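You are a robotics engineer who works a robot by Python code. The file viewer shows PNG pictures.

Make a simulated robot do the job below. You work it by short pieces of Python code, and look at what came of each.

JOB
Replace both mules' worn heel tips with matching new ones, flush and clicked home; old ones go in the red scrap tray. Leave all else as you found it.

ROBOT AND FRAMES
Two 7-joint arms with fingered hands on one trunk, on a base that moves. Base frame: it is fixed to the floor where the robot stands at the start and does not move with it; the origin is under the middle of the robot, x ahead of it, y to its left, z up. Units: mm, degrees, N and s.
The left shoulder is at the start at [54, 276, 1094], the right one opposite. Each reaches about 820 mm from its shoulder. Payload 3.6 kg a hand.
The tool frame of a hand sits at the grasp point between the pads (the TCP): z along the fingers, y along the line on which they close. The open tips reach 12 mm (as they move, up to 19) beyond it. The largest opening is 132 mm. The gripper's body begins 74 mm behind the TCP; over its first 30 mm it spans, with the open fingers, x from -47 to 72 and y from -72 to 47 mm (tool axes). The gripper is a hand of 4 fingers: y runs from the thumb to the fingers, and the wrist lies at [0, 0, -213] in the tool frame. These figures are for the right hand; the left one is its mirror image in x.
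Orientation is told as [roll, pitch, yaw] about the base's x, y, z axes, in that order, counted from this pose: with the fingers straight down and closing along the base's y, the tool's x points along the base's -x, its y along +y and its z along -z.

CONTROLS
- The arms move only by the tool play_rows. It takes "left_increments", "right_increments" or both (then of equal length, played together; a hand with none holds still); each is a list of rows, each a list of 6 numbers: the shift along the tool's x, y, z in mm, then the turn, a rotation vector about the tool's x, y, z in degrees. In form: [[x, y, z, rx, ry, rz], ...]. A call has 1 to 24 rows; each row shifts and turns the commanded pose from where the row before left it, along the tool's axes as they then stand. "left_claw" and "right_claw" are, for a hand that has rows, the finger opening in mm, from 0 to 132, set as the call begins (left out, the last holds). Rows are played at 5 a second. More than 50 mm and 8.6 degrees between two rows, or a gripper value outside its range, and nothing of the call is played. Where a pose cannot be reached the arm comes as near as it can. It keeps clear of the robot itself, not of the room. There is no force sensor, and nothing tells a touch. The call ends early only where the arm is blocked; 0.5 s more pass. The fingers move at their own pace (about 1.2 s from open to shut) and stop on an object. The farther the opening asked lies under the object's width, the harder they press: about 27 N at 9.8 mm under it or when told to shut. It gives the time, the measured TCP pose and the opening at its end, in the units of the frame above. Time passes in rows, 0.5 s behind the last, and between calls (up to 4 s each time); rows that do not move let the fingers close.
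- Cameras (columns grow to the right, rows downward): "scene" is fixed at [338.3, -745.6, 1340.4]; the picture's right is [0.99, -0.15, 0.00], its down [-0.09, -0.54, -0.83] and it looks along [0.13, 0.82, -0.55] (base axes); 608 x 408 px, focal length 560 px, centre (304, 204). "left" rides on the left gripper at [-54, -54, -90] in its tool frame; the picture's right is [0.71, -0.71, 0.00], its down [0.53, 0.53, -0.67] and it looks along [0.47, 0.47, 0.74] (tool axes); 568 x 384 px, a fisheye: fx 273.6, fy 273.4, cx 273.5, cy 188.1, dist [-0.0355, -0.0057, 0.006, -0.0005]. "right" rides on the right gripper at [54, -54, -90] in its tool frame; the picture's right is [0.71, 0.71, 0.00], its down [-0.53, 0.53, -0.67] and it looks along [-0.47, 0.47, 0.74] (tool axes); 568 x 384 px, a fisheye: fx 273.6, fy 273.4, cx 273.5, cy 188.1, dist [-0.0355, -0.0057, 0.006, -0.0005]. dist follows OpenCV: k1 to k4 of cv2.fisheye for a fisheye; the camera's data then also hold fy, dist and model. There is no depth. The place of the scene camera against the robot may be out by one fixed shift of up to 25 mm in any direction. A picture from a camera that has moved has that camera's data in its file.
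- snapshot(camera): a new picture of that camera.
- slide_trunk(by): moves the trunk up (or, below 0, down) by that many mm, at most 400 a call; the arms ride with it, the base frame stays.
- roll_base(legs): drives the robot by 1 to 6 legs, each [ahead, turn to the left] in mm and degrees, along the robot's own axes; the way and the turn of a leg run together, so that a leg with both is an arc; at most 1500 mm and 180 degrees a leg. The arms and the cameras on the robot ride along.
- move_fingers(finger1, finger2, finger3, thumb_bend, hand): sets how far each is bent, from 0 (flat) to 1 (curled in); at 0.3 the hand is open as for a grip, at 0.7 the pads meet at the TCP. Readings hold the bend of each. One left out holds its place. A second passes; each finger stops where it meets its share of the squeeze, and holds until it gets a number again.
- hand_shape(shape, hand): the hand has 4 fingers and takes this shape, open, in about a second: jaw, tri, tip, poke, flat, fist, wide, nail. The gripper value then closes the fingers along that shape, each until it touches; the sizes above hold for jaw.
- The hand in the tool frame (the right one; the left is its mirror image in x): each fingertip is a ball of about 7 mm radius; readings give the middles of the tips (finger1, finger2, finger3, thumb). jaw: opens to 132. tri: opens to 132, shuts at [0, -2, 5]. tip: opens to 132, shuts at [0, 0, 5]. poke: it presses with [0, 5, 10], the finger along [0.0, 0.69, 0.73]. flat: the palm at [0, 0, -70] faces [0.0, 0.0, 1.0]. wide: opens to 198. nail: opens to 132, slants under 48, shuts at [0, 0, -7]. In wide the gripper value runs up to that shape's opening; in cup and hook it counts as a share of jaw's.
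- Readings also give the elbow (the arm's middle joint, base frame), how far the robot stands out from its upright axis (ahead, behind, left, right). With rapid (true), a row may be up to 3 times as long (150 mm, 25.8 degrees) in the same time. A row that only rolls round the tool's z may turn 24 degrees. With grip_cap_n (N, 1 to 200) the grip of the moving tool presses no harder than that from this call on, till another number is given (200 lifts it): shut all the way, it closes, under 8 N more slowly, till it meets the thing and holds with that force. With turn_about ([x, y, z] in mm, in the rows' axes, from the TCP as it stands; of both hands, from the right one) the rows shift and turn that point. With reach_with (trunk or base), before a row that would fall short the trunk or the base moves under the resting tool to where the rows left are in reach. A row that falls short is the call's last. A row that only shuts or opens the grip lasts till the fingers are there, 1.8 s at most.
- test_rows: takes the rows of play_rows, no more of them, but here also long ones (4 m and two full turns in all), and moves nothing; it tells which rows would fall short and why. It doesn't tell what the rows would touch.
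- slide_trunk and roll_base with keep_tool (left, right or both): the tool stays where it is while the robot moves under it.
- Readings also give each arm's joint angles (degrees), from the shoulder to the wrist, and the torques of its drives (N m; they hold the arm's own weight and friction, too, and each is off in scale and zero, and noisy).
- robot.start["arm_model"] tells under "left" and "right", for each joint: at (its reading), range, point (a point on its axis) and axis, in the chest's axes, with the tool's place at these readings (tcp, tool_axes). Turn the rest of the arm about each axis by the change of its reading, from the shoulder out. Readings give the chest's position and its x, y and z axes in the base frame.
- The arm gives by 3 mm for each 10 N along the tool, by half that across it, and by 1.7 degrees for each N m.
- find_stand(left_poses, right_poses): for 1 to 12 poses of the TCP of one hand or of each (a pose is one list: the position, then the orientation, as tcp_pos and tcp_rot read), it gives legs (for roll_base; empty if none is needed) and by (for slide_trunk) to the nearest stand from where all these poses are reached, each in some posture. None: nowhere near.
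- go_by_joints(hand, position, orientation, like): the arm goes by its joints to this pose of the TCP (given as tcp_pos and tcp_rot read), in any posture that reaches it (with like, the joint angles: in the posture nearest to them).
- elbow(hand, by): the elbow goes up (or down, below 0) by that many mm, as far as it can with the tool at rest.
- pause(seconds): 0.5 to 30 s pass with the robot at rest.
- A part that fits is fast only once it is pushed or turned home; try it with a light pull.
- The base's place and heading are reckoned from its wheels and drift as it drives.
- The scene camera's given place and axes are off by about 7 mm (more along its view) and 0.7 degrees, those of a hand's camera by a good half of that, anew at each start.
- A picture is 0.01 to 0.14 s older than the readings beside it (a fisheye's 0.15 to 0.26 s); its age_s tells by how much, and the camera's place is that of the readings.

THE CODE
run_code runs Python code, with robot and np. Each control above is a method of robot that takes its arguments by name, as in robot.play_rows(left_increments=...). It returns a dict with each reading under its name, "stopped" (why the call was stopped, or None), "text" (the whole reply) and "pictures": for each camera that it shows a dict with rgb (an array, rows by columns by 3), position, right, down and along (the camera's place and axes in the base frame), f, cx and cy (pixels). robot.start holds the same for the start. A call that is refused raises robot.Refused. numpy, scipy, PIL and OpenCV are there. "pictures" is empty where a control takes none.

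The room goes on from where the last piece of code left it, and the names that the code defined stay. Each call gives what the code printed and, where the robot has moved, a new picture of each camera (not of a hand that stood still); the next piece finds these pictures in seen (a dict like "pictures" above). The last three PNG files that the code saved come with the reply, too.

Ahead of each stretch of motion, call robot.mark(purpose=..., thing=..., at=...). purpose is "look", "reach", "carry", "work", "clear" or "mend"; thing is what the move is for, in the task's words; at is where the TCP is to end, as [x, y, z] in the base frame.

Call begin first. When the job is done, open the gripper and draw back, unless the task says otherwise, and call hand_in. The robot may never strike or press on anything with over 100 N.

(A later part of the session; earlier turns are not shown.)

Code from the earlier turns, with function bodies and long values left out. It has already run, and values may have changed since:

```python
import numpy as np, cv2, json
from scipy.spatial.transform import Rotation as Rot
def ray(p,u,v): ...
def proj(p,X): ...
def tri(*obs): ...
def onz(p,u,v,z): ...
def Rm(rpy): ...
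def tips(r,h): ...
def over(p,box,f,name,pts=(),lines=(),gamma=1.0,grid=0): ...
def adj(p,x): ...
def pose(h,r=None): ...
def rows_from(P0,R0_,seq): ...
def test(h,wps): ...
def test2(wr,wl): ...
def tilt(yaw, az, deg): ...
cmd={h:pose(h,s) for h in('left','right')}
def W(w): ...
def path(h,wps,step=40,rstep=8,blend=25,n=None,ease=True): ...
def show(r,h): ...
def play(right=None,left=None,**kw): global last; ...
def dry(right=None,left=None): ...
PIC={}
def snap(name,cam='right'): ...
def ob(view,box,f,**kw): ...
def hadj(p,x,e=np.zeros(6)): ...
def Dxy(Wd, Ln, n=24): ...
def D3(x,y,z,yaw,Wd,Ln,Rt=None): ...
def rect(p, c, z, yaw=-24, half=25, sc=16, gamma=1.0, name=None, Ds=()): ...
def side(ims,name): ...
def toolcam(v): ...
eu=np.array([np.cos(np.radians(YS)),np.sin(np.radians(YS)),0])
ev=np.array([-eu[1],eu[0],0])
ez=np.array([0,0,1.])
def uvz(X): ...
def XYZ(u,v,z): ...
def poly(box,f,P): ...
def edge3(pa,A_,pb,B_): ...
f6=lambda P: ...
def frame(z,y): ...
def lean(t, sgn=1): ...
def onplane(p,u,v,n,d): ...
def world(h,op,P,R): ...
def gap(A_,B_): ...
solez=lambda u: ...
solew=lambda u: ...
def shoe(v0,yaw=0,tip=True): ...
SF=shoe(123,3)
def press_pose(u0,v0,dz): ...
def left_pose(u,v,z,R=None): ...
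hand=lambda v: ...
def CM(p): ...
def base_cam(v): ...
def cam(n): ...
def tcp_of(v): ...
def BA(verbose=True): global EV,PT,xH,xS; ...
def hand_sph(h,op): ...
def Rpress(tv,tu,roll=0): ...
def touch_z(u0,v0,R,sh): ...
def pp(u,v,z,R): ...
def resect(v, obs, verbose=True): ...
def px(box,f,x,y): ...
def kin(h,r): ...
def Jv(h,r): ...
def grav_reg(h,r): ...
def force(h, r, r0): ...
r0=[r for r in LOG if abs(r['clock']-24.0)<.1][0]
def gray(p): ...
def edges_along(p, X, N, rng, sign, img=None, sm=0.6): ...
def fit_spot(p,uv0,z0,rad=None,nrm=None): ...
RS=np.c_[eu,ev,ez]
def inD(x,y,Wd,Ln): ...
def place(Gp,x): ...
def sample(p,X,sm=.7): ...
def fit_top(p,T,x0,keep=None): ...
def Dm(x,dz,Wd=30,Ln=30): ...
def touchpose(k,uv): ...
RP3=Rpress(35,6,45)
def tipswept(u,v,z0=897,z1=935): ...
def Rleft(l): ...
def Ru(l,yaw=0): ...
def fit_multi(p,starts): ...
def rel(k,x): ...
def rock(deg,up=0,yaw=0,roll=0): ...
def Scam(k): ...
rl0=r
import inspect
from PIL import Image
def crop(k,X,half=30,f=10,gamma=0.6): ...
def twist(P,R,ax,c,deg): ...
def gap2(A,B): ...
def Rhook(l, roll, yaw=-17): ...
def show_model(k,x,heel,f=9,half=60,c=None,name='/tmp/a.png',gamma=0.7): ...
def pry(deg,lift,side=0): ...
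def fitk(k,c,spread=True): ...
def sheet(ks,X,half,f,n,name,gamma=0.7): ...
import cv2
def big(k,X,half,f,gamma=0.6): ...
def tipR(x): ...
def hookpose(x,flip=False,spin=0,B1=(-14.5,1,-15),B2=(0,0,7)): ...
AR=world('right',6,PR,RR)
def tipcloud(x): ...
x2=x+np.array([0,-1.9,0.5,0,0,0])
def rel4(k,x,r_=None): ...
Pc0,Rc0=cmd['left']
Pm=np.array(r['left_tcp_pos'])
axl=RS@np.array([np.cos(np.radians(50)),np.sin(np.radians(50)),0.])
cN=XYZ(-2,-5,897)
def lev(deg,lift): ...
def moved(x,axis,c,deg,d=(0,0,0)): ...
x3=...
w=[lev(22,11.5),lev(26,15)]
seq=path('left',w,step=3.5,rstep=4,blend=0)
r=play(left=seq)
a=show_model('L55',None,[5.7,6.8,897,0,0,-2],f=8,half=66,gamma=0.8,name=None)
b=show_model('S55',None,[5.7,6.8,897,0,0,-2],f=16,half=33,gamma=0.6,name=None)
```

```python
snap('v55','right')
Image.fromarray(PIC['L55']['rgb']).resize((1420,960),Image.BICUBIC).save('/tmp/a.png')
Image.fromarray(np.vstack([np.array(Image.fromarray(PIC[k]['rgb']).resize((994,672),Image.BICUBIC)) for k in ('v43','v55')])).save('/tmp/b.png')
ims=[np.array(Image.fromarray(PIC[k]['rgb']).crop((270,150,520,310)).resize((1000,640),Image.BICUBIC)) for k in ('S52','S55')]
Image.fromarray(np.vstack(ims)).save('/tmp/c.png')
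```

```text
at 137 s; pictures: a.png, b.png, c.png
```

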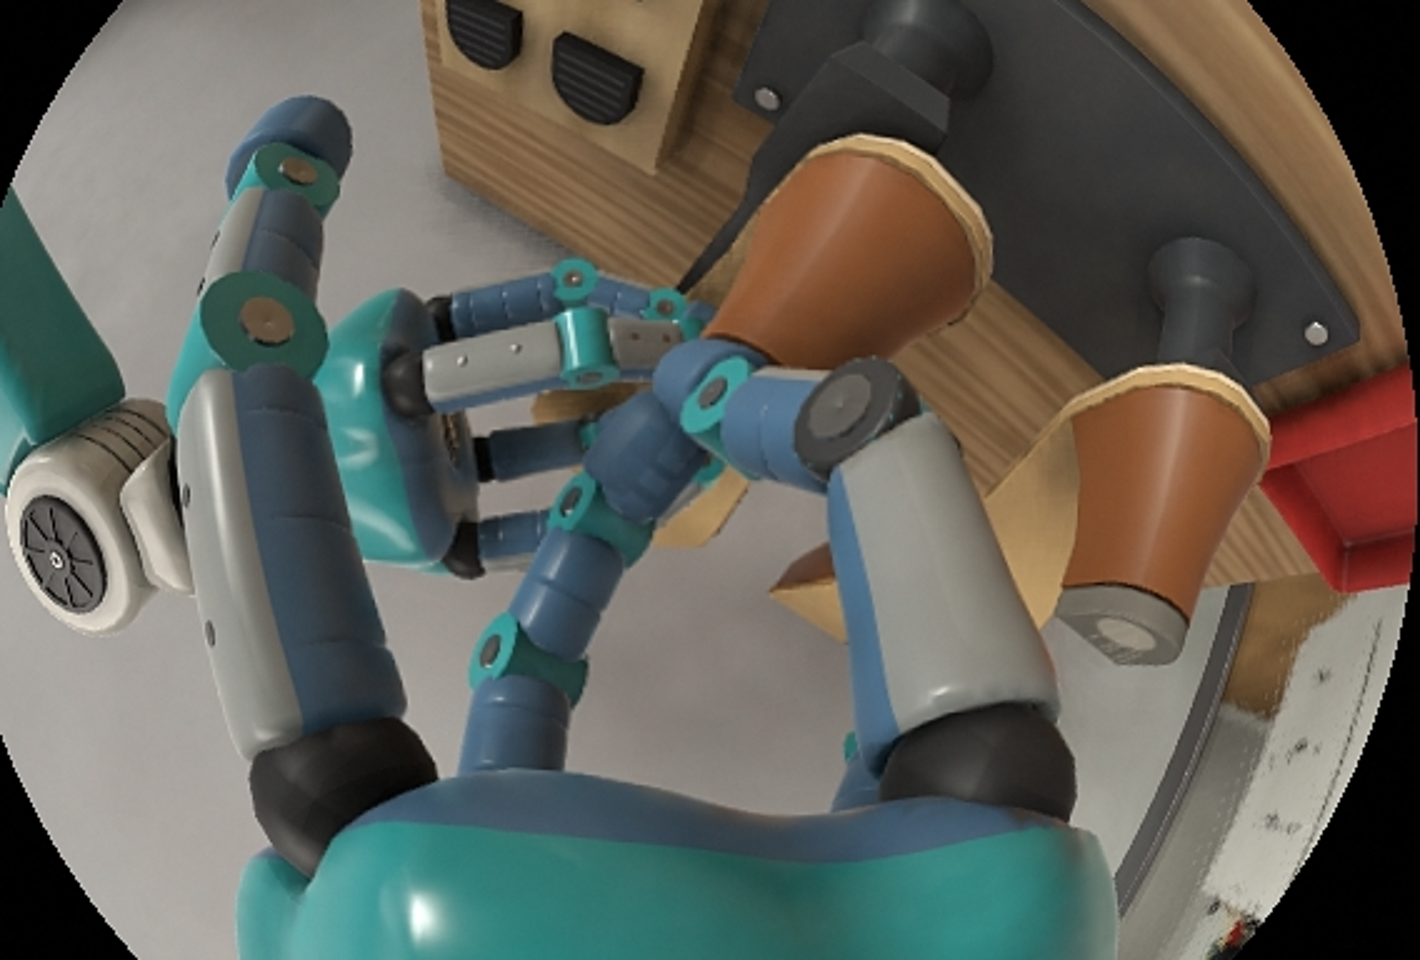

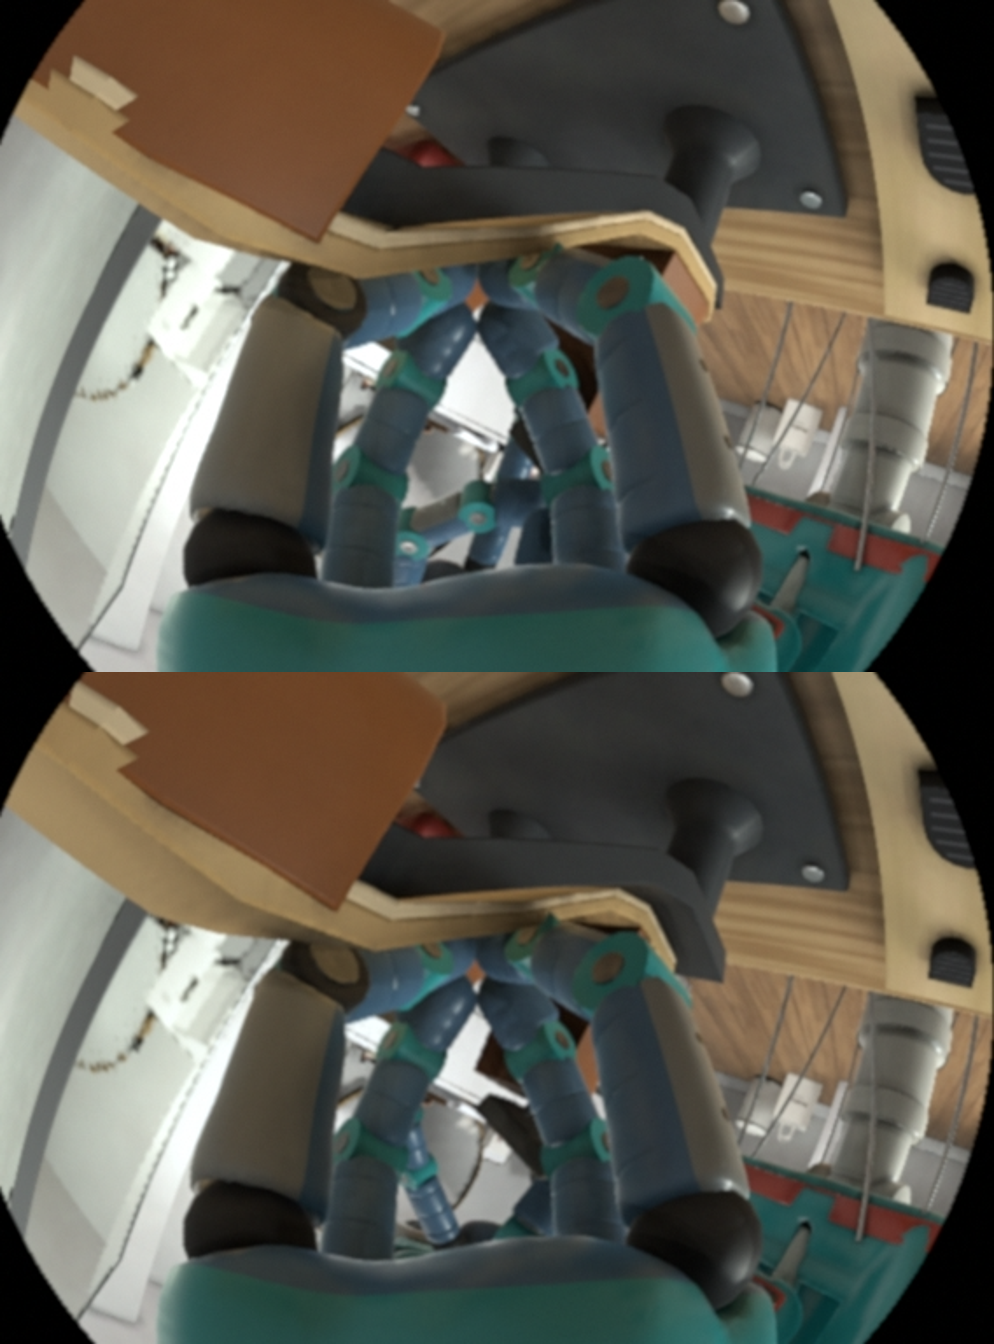

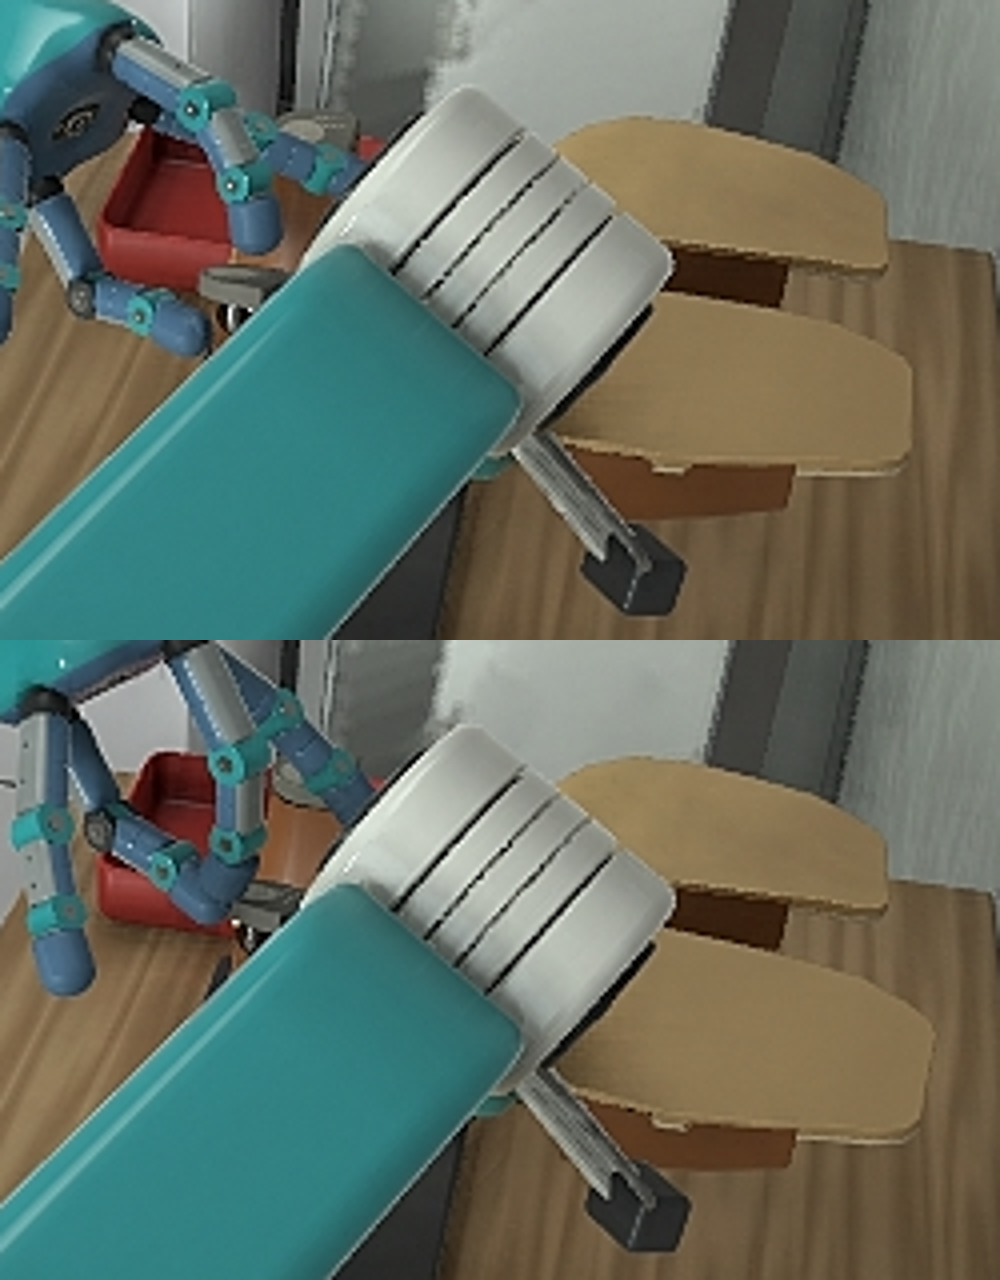

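```python
Pc,Rc=cmd['left']
Pb=Pc-Rc[:,2]*6-eu*14-ez*3+ev*5
robot.mark(purpose='mend',thing='near mule (let it settle on its last)',at=[float(v) for v in Pb])
Rb=Rot.from_rotvec(-axl*np.radians(14)).as_matrix()@Rc
seq=path('left',[[*Pb,Rb]],step=6,rstep=5); print(len(seq),dry(left=seq))
r=play(left=seq,left_claw=40)
print('L',force('left',r,rl0),'R',force('right',r,r0),uvz(r['left_tcp_pos']),uvz(r['right_tcp_pos']))
snap('L56','left'); snap('S56','scene'); snap('v56','right')
a=show_model('L56',x2,[5.7,6.8,897,0,0,-2],f=8,half=66,gamma=0.8,name=None)
b=show_model('S56',x2,[5.7,6.8,897,0,0,-2],f=16,half=33,gamma=0.6,name=None)
Image.fromarray(np.hstack([a,b])).resize((1584,792)).save('/tmp/a.png')
```

```text
5 True
t 138.1 stopped None
left pos [472.8, -110.1, 934.9] rot [55.5, -7.6, -141.2] open 40.5 cmd [ 475.3 -110.3  934.7]
  tips [[-96.0, 0.0, -10.1], [-0.7, 27.2, 4.5], [95.7, 0.1, -7.9], [0.6, -27.4, 5.5]] bend [0.05, 0.58, 0.06, 0.57]
  q [92.9, 32.0, -82.2, 106.6, -137.3, 41.5, -108.2] tq [12.2, 3.55, 6.45, -0.61, -0.42, -0.32, 0.02] elbow [365.2, 321.0, 1103.0]
L [-1.   0.9  2.4] R [ 18.9  -1.3 -23.7] [-26.5   9.2 934.9] [ 58.6   2.7 886.6]
at 138 s; pictures: scene, left, a.png
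```

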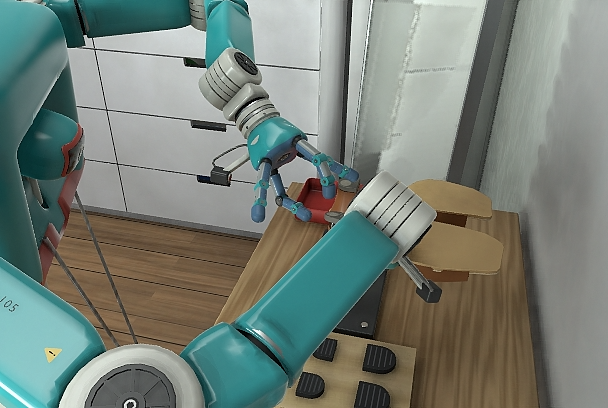

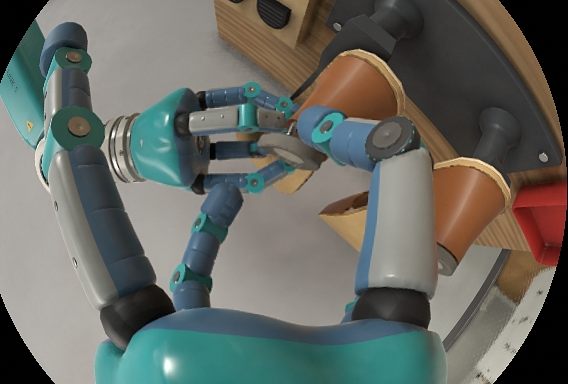

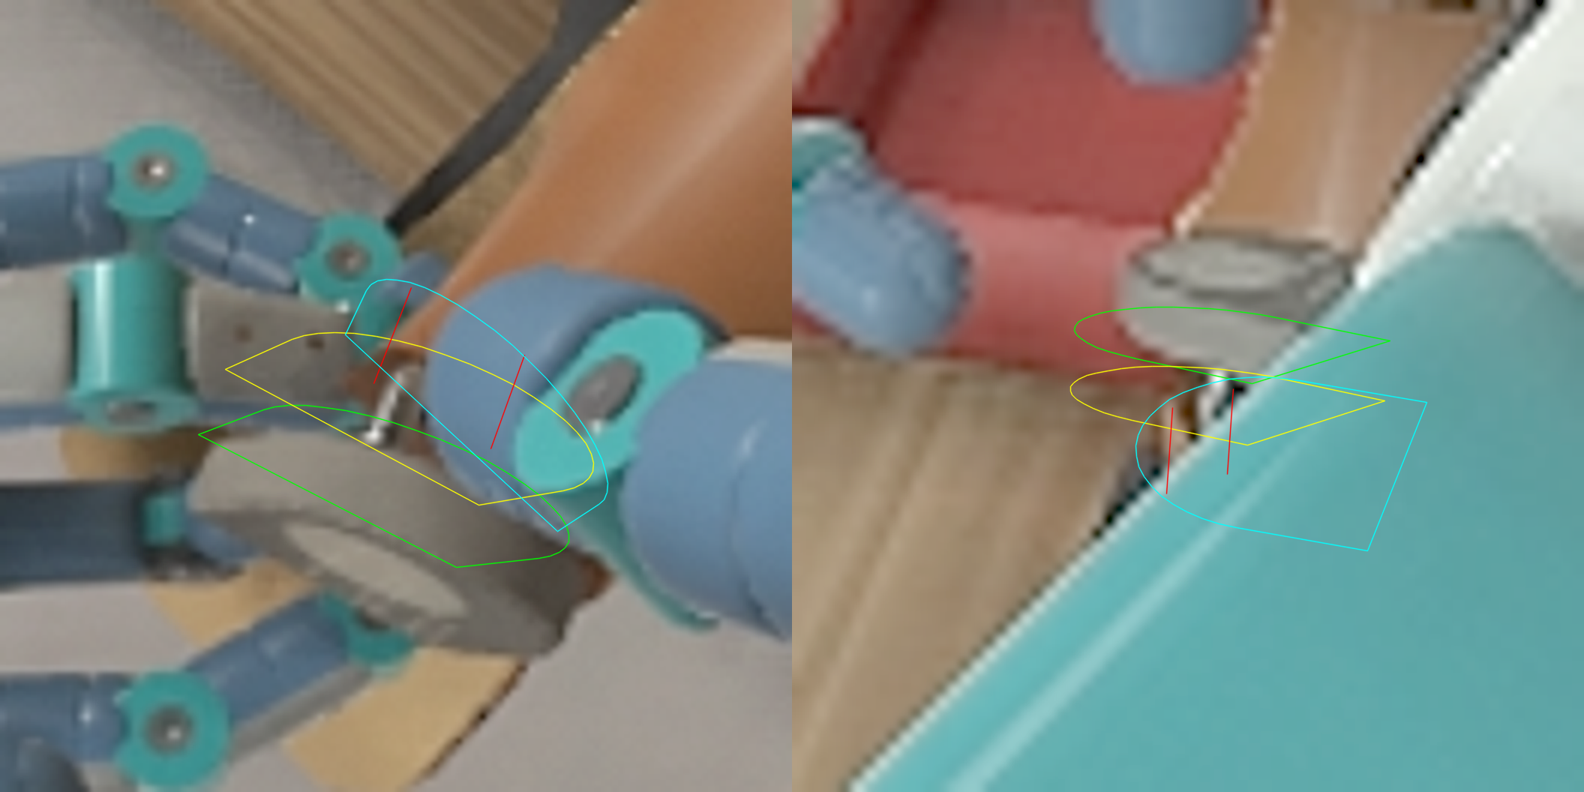

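```python
Pc,Rc=cmd['right']; print(uvz(Pc),uvz(r['right_tcp_pos']))
w=[[*XYZ(60,2.2,882),Rc],[*XYZ(50,-2,873.5),Rc],[*XYZ(45,-3.5,872),Rc],[*XYZ(46,-3.5,882),Rc]]
robot.mark(purpose='mend',thing='near mule (draw it back onto its last)',at=[float(v) for v in w[-1][:3]])
seq=path('right',w[:2],step=5,blend=1)
print(len(seq),dry(right=seq))
r=play(right=seq)
print('R',force('right',r,r0),uvz(r['right_tcp_pos']))
snap('L57','left'); snap('S57','scene'); snap('v57','right')
a=show_model('L57',x2,[5.7,6.8,897,0,0,-2],f=8,half=66,gamma=0.8,name=None)
b=show_model('S57',x2,[5.7,6.8,897,0,0,-2],f=16,half=33,gamma=0.6,name=None)
Image.fromarray(np.hstack([a,b])).resize((1584,792)).save('/tmp/a.png')
```

```text
[ 62.3  -0.9 874.7] [ 58.6   2.7 886.6]
6 True
t 139.7 stopped None
right pos [537.7, -150.1, 879.5] rot [4.5, -45.8, 70.4] open 5.7 cmd [ 538.2 -151.5  873.5]
  tips [[14.0, 0.1, 6.7], [-0.6, 8.8, 5.1], [-10.8, -0.2, 5.6], [0.3, -11.0, 5.2]] bend [0.65, 0.69, 0.68, 0.68]
  q [56.5, 52.9, -43.4, 92.6, -80.4, 61.5, 56.3] tq [2.94, 10.03, -0.08, -4.06, -3.36, 0.61, 0.0] elbow [277.9, -475.3, 989.3]
R [ 11.1  -0.6 -16.4] [ 49.   -0.9 879.5]
at 140 s; pictures: scene, right, a.png
```

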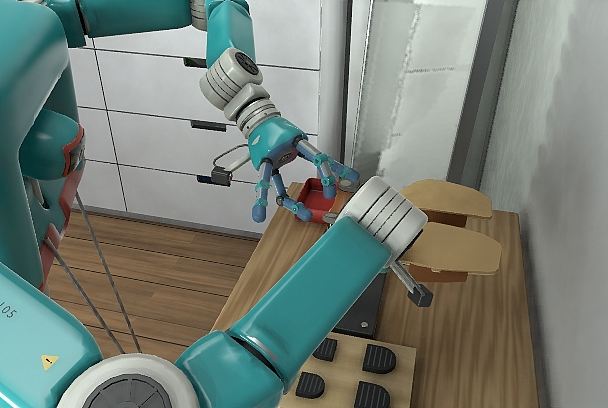

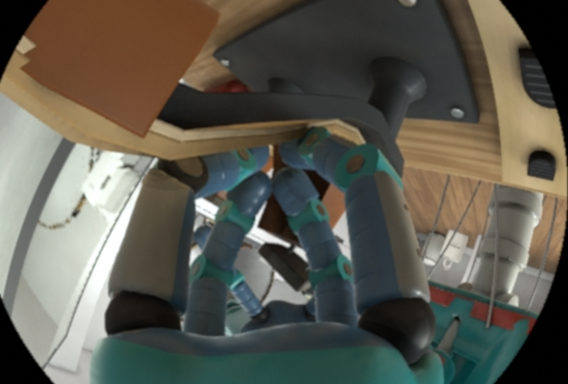

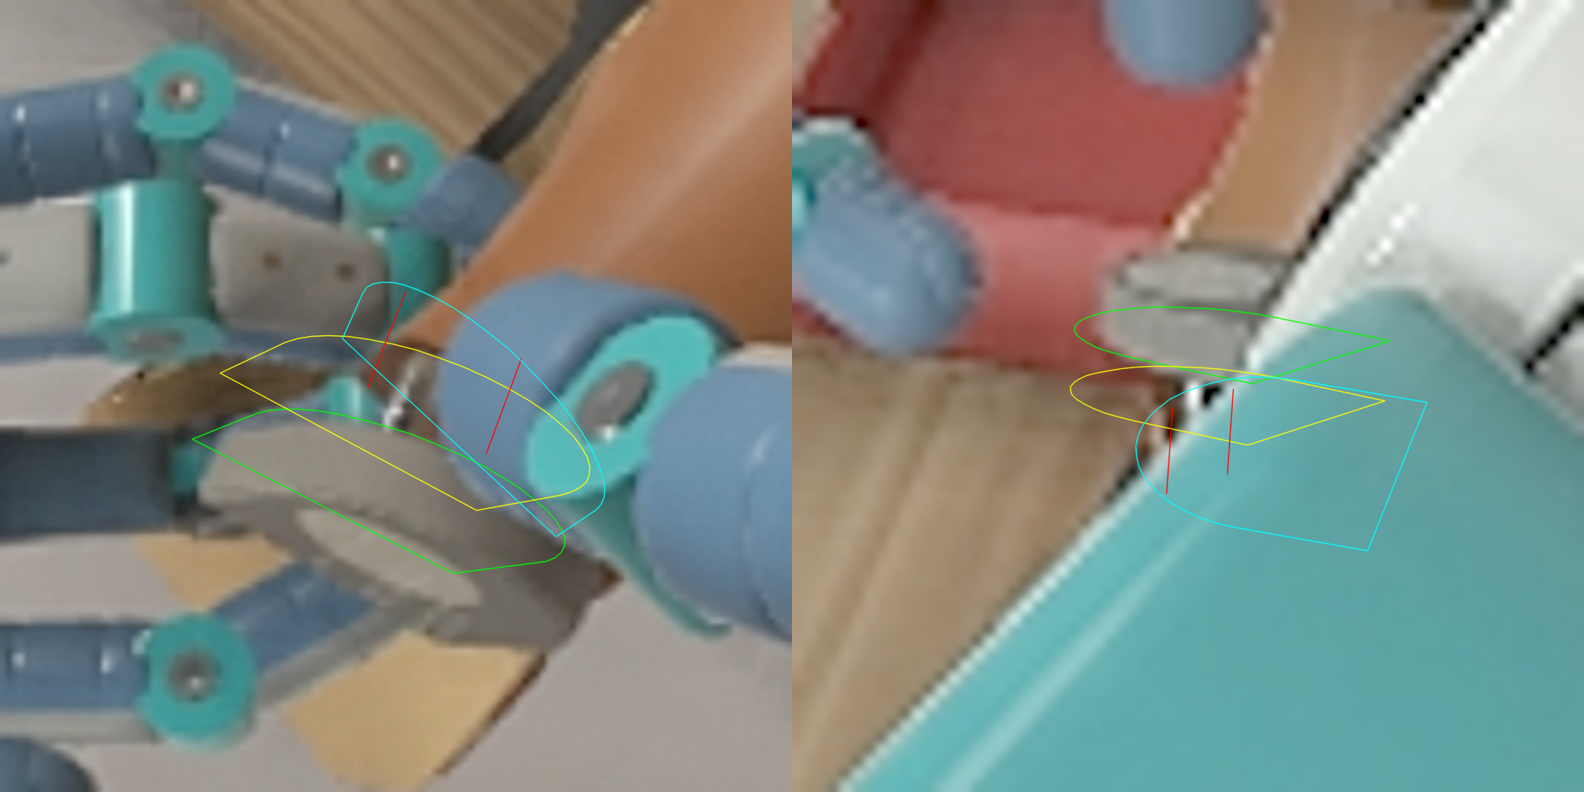

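```python
a=PIC['v57']['rgb'][170:310,215:365].astype(np.float32)/255
a=cv2.resize(a,None,fx=8,fy=8,interpolation=cv2.INTER_CUBIC).clip(0,1)**0.7
Image.fromarray((a*255).astype(np.uint8)).save('/tmp/a.png')
Image.fromarray(PIC['L57']['rgb']).resize((1420,960),Image.BICUBIC).save('/tmp/b.png')
```

```text
at 140 s; pictures: a.png, b.png
```

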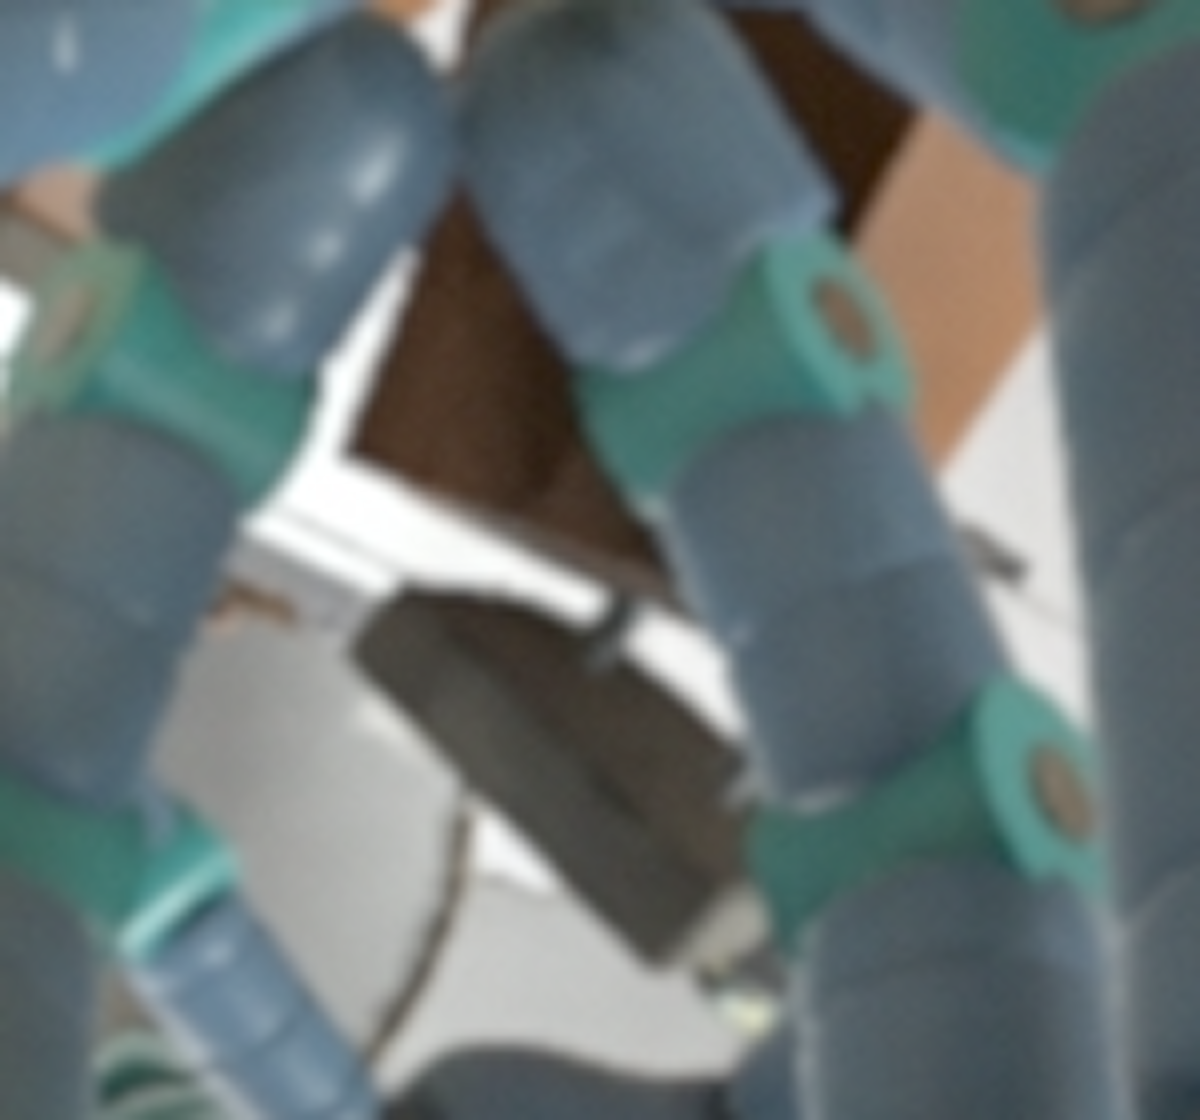

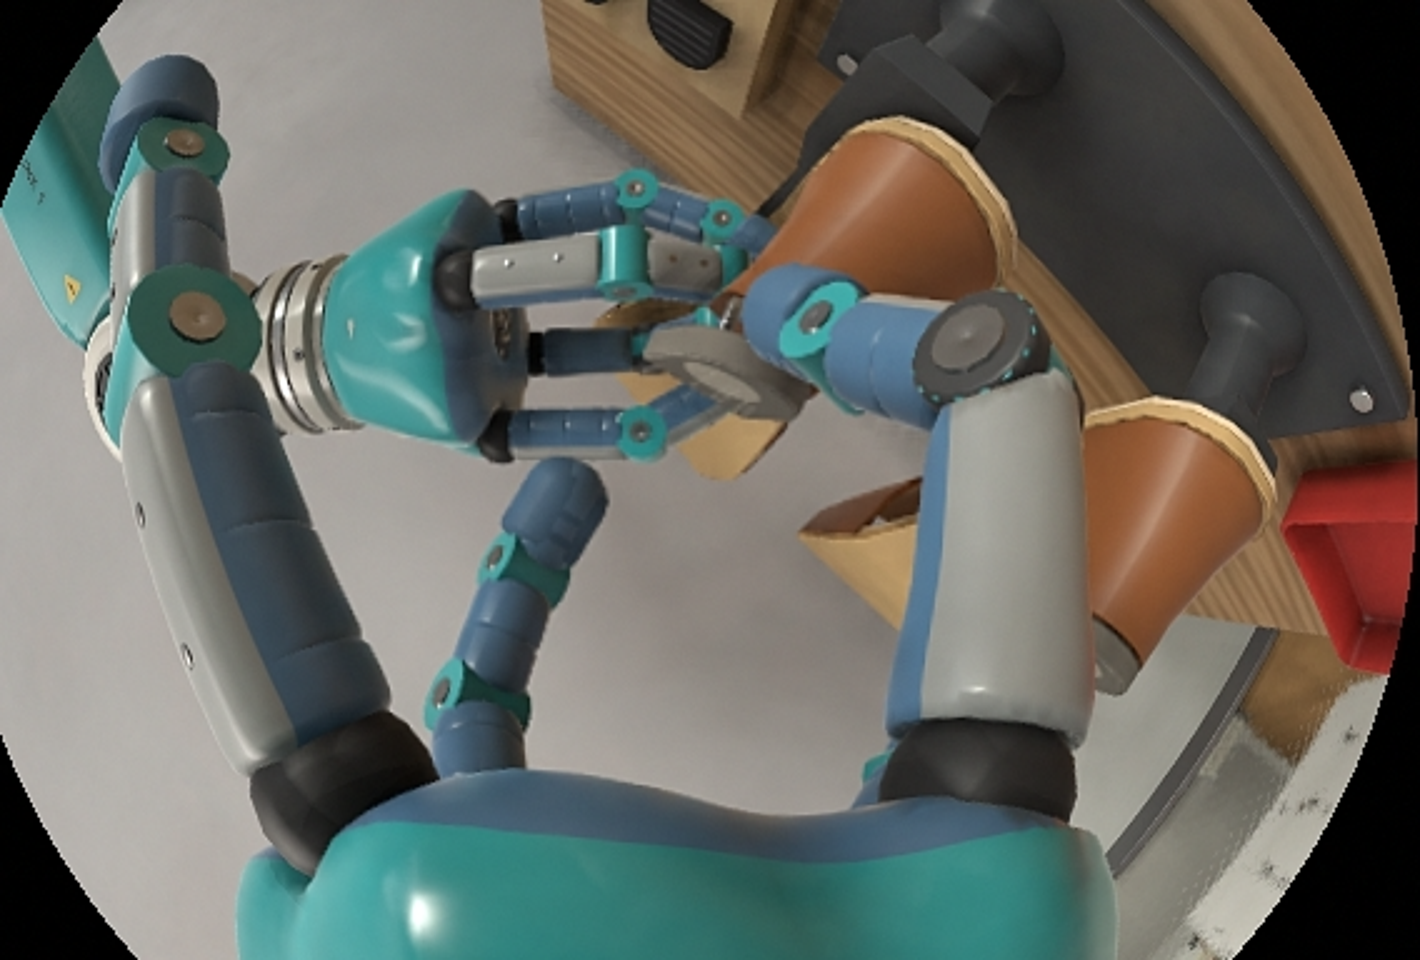

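```python
Pc,Rc=cmd['right']
print(np.round(RS.T@Rc[:,2],2),np.round(RS.T@RP3[:,2],2))
wr=[[*XYZ(48,-3,889),Rc],[*XYZ(72,-2,915),Rc]]
def Rtw(yaw,leanv=11,leanu=4):
    # left hand, thumb behind / finger2 in front of the tip; hand axis leaning toward +v and the rear; yaw about the hand's own axis
    Q=Rot.from_euler('y',-leanu,degrees=True).as_matrix()@Rot.from_euler('x',-leanv,degrees=True).as_matrix()@Rot.from_euler('z',yaw,degrees=True).as_matrix()
    y=np.array([1.,0,0]); z=np.array([0,0,-1.])
    return RS@Q@np.c_[np.cross(y,z),y,z]
R1=Rtw(-20,14,8)
wl=[[*XYZ(-18,12,950),Rot.from_rotvec(Rot.from_matrix(R1@cmd['left'][1].T).as_rotvec()*0.55).as_matrix()@cmd['left'][1]],pp(2,14,942,R1)]
sl=path('left',wl,step=20,rstep=8,blend=8); n=len(sl)
sr=path('right',wr,step=10,blend=4,n=n)
x4=np.array([7,15,917,-21,-3,-22.]); T4=tipcloud(x4)
for a_,b_ in zip(sl,sr):
    H=world('left',[178,44,178,44],a_[0],a_[1]); HR=world('right',6,b_[0]+ez*2,b_[1])
    print(uvz(a_[0]),uvz(b_[0]),gap2(H,HR)[0],gap2(H,T4)[0],gap2(H,SF)[0],gap2(HR,T4)[0])
print(dry(right=sr,left=sl))
for yaw in (-20,15,50):
    print(yaw,dry(left=sl+path('left',[wl[-1]],n=1)[:0]+[W(pp(-2,6,908,Rtw(yaw,11,4)))]))
```

```text
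[-0.14  0.7  -0.7 ] [-0.09  0.57 -0.82]
[-23.2  10.3 937. ] [ 49.5  -2.3 877.7] 40.8 22.3 19.3 16.3
[-21.4  10.9 941.6] [ 48.5  -2.8 886.1] 34.3 23.4 22.9 12.1
[-19.5  11.5 946.3] [ 51.8  -2.8 893.1] 33.0 24.8 26.8 11.3
[-16.3  12.3 949.5] [ 57.6  -2.6 899.4] 30.4 25.8 29.7 14.6
[ -9.4  13.4 948.6] [ 63.3  -2.4 905.6] 24.7 22.5 29.8 20.0
[ -2.3  14.6 947.4] [ 69.1  -2.1 911.9] 19.7 19.5 30.9 25.9
[  1.3  15.2 946.8] [ 72.  -2. 915.] 17.6 18.4 32.0 28.9
True
-20 True
15 True
50 True
at 140 s; pictures: scene
```

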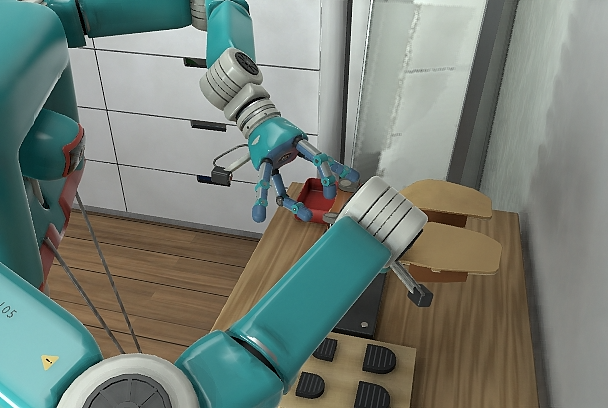

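```python
robot.mark(purpose='mend',thing='worn heel tip of the near mule (grip to twist it out)',at=[float(v) for v in W(wl[-1])[0]])
r=play(right=sr,left=sl,left_claw=46)
snap('L58','left'); snap('S58','scene'); snap('v58','right')
best=None
for c in ((-2,9,910),(2,12,913),(6,15,916)):
    res=fitk('L58',c); print(np.round(res[0],1),res[1])
    if best is None or res[1]<best[1]: best=res
x=best[0]
a=show_model('L58',x,None,f=8,half=66,gamma=0.8,name=None)
b=show_model('S58',x,[5.7,6.8,897,0,0,-2],f=16,half=33,gamma=0.6,name=None)
Image.fromarray(np.hstack([a,b])).resize((1584,792)).save('/tmp/a.png')
```

```text
t 142.4 stopped None
right pos [561.8, -163.5, 907.9] rot [6.0, -45.7, 69.2] open 5.2 cmd [ 558.3 -160.4  915. ]
  tips [[10.0, -0.1, 5.4], [-0.6, 10.3, 4.8], [-10.8, -0.2, 5.6], [-0.6, -9.1, 6.2]] bend [0.68, 0.68, 0.68, 0.69]
  q [60.8, 52.3, -42.4, 86.0, -76.7, 66.2, 53.8] tq [9.78, 7.53, 4.94, 0.54, 0.31, -0.33, -0.05] elbow [290.8, -469.8, 1003.9]
left pos [499.2, -116.4, 946.6] rot [12.6, -10.2, -136.0] open 45.9 cmd [ 500.7 -115.9  946.8]
  tips [[-96.0, 0.0, -10.1], [0.3, 29.2, 4.4], [95.7, 0.1, -7.9], [-0.2, -29.6, 5.4]] bend [0.05, 0.56, 0.06, 0.55]
  q [108.6, 12.8, -82.7, 57.9, -67.9, 72.1, -159.8] tq [12.89, 4.82, 4.54, -2.22, 0.23, -0.09, 0.03] elbow [350.8, 192.4, 1157.0]
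[ -0.1   9.1 906.8 -18.2  -7.5 -12.9] 0.08032900514203448
[ -0.1   9.1 906.8 -18.2  -7.5 -12.9] 0.08032903604941163
[ -2.5  17.5 923.9 -40.9   3.1 -10.3] 0.11123608311158467
at 143 s; pictures: scene, right, left, a.png
```

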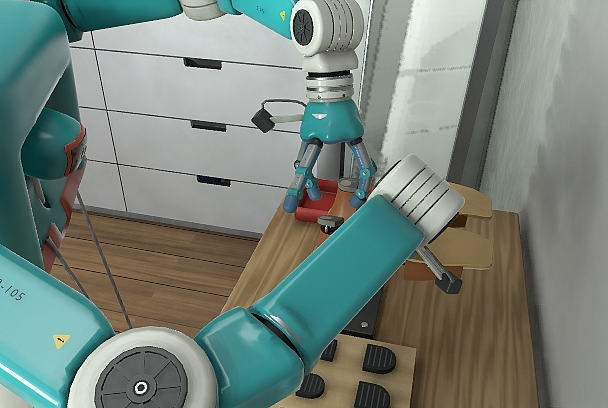

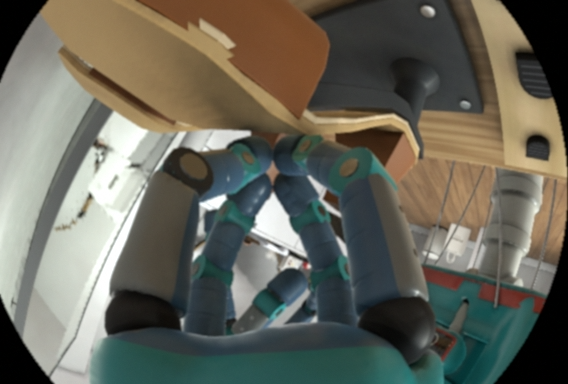

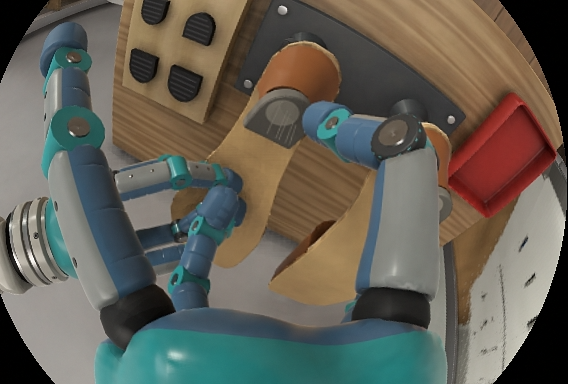

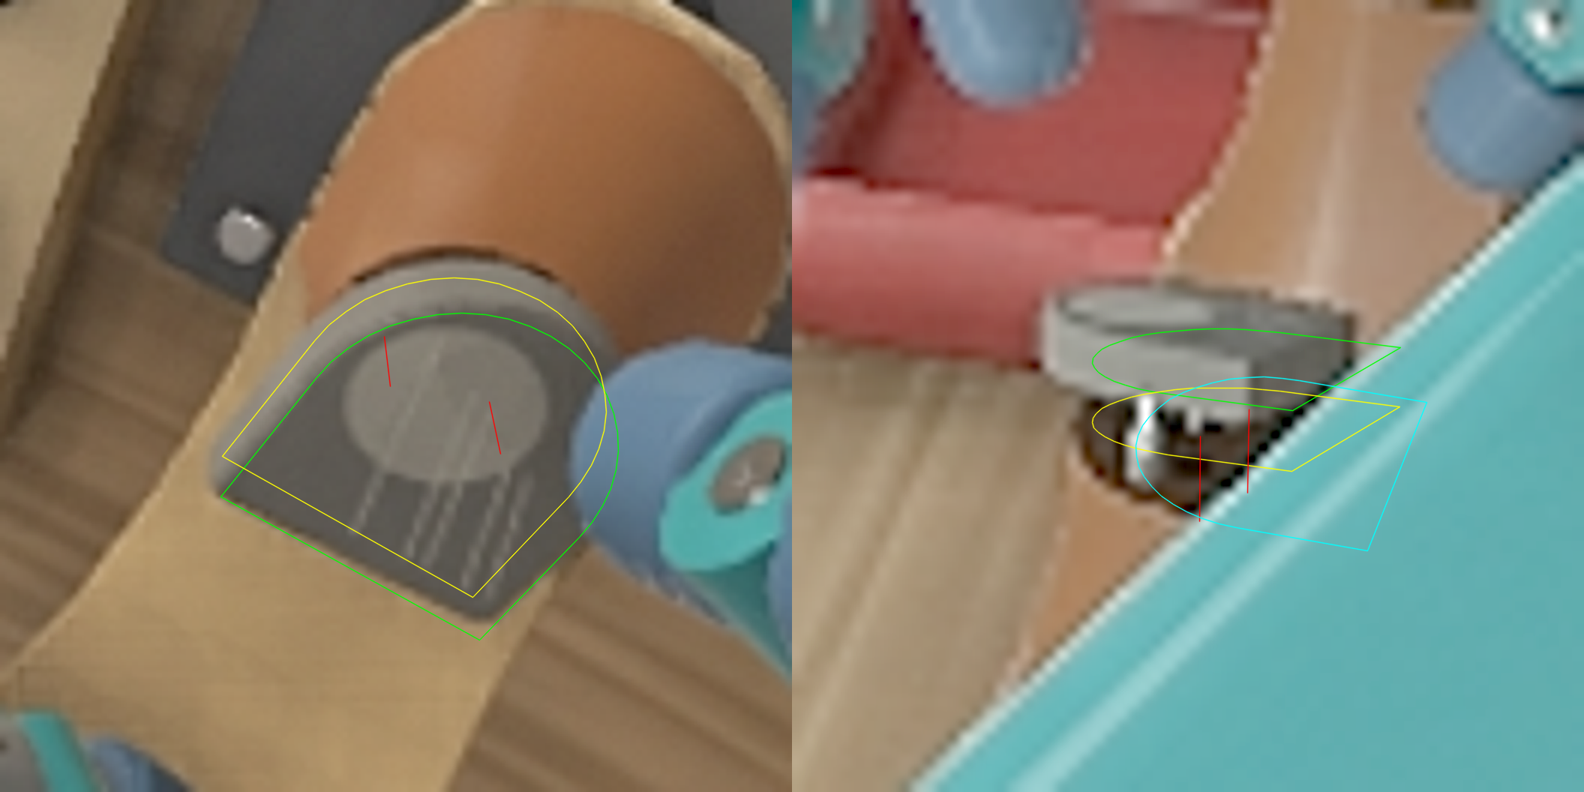

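```python
print('R',force('right',r,r0),uvz(r['right_tcp_pos']),uvz(cmd['right'][0]),'L',force('left',r,rl0))
print(r['text'])
p=cam('L58')
st=[np.array([u_,v_,z_,ro,-7,ya]) for u_ in (-7,-5) for v_ in (7,10) for z_ in (910,913) for ro,ya in ((-20,-15),)]
res=fit_multi(p,st); print(np.round(res[0],1),res[1]); x=res[0]
a=show_model('L58',x,[0,6,897,0,0,-2],f=8,half=66,gamma=0.8,name=None)
b=show_model('S58',x,[0,6,897,0,0,-2],f=24,half=22,gamma=0.6,name=None)
Image.fromarray(np.hstack([a,b])).resize((1584,792)).save('/tmp/a.png')
```

```text
R [-0.1 -0.9  0.3] [ 76.5  -3.4 907.9] [ 72.  -2. 915.] L [-0.6  0.2  1.3]
clock: 142.4
left_tcp_pos: [499.2, -116.4, 946.6]
left_tcp_rot: [12.6, -10.2, -136.0]
left_opening: 45.9
left_shape: tip
left_bend: [0.05, 0.56, 0.06, 0.55]
left_fingertips: [[-96.0, 0.0, -10.1], [0.3, 29.2, 4.4], [95.7, 0.1, -7.9], [-0.2, -29.6, 5.4]]
left_joint angles: [108.6, 12.8, -82.7, 57.9, -67.9, 72.1, -159.8]
left_joint torques: [12.89, 4.82, 4.54, -2.22, 0.23, -0.09, 0.03]
left_elbow: [350.8, 192.4, 1157.0]
right_tcp_pos: [561.8, -163.5, 907.9]
right_tcp_rot: [6.0, -45.7, 69.2]
right_opening: 5.2
right_shape: jaw
right_bend: [0.68, 0.68, 0.68, 0.69]
right_fingertips: [[10.0, -0.1, 5.4], [-0.6, 10.3, 4.8], [-10.8, -0.2, 5.6], [-0.6, -9.1, 6.2]]
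right_joint angles: [60.8, 52.3, -42.4, 86.0, -76.7, 66.2, 53.8]
right_joint torques: [9.78, 7.53, 4.94, 0.54, 0.31, -0.33, -0.05]
right_elbow: [290.8, -469.8, 1003.9]
left joints allow a turn about the tool's z of: [10.0, -210.0]
right joints allow a turn about the tool's z of: [120.0, -220.0]
trunk travel left (down, up): [-348.0, 328.0]
robot x, y, heading: [1.0, 1.2, 0.1]
stands out: [605.0, 261.0, 349.0, 545.0]
chest position: [14.7, -1.2, 1070.3]
chest axes: [[0.9979, 0.0, -0.0647], [0.0, 1.0, 0.0002], [0.0647, -0.0002, 0.9979]]
[ -0.1   9.1 906.8 -18.2  -7.5 -12.9] 0.08032944672845124
at 143 s; pictures: a.png
```

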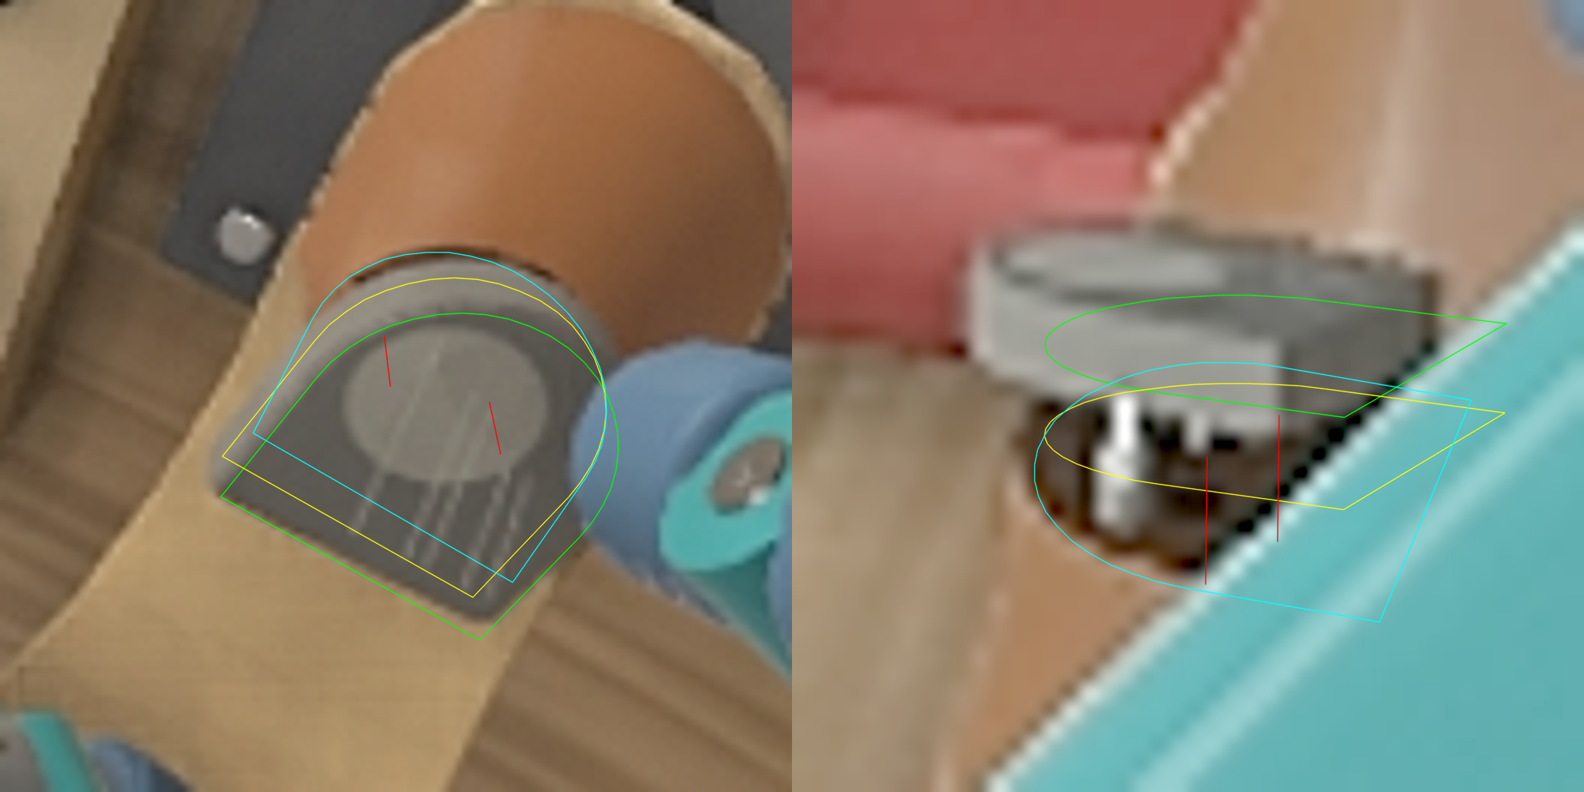

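```python
Pm,Rmm=pose('right',r)
cmd['right']=(Pm-np.array([-1.0,0,1.5]),Rmm)
snap('L59','left'); snap('S59','scene')
p=cam('L59')
print(np.abs(PIC['L59']['rgb'].astype(float)-PIC['L58']['rgb']).mean())
def croppx(k,c,half,f,X,Y):
    p=Scam(k) if k[0]=='S' else cam(k)
    uv=np.ravel(proj(p,np.array([c]))); x0,y0=int(round(uv[0]))-half,int(round(uv[1]))-half
    return np.array([x0+X/f-0.5,y0+Y/f-0.5])
c=XYZ(-2,2,905)
from scipy.optimize import least_squares
obs=[('L58',croppx('L58',c,66,6,218,493),(15,-15,0)),('L58',croppx('L58',c,66,6,487,626),(15,15,0)),
     ('S58',croppx('S58',c,22,18,1280-792,345),(15,-15,0)),('S58',croppx('S58',c,22,18,1437-792,275),(15,15,0))]
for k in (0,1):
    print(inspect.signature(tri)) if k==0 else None
def tri2(a,b):
    A=np.zeros((3,3)); B=np.zeros(3)
    for k,uv,_ in (a,b):
        p=Scam(k) if k[0]=='S' else cam(k); d=np.ravel(ray(p,*uv)) if len(inspect.signature(ray).parameters)==3 else np.ravel(ray(p,uv)); d=d/np.linalg.norm(d)
        M=np.eye(3)-np.outer(d,d); A+=M; B+=M@np.array(p['position'])
    return np.linalg.solve(A,B)
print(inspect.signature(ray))
c1=tri2(obs[0],obs[2]); c2=tri2(obs[1],obs[3]); print(uvz(c1),uvz(c2),np.linalg.norm(c1-c2))
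res=fit_multi(p,[np.array([-4,9,912,-20,-7,-13.]),np.array([-5,10,914,-22,-7,-13.])]); print(np.round(res[0],1),res[1])
```

```text
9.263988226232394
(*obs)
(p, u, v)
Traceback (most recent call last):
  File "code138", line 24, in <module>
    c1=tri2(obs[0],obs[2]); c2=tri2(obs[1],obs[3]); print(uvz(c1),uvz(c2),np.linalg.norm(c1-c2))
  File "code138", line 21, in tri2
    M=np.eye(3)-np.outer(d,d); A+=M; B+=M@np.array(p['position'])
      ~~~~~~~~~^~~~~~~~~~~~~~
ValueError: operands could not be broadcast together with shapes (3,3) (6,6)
at 147 s; pictures: none, as the robot has not moved
```

```python
p=cam('L59')
res=fit_multi(p,[np.array([-4,9,912,-20,-7,-13.]),np.array([-5,10,914,-22,-7,-13.]),np.array([-6,7,910,-22,-7,-18.])]); print(np.round(res[0],1),res[1]); x=res[0]
a=show_model('L59',x,[0,6,897,0,0,-2],f=8,half=66,gamma=0.8,name=None)
b=show_model('S59',x,[0,6,897,0,0,-2],f=24,half=22,gamma=0.6,name=None)
Image.fromarray(np.hstack([a,b])).resize((1584,792)).save('/tmp/a.png')
Image.fromarray(np.hstack([PIC['L58']['rgb'],PIC['L59']['rgb']])).save('/tmp/b.png')
print(uvz(PIC['L58']['position']),uvz(PIC['L59']['position']))
```

```text
[  9.2   8.6 894.2 -25.3  16.9 -36.3] 0.09394051405716777
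[ -80.     3.4 1032.3] [ -80.1    3.3 1032.2]
at 147 s; pictures: a.png, b.png
```

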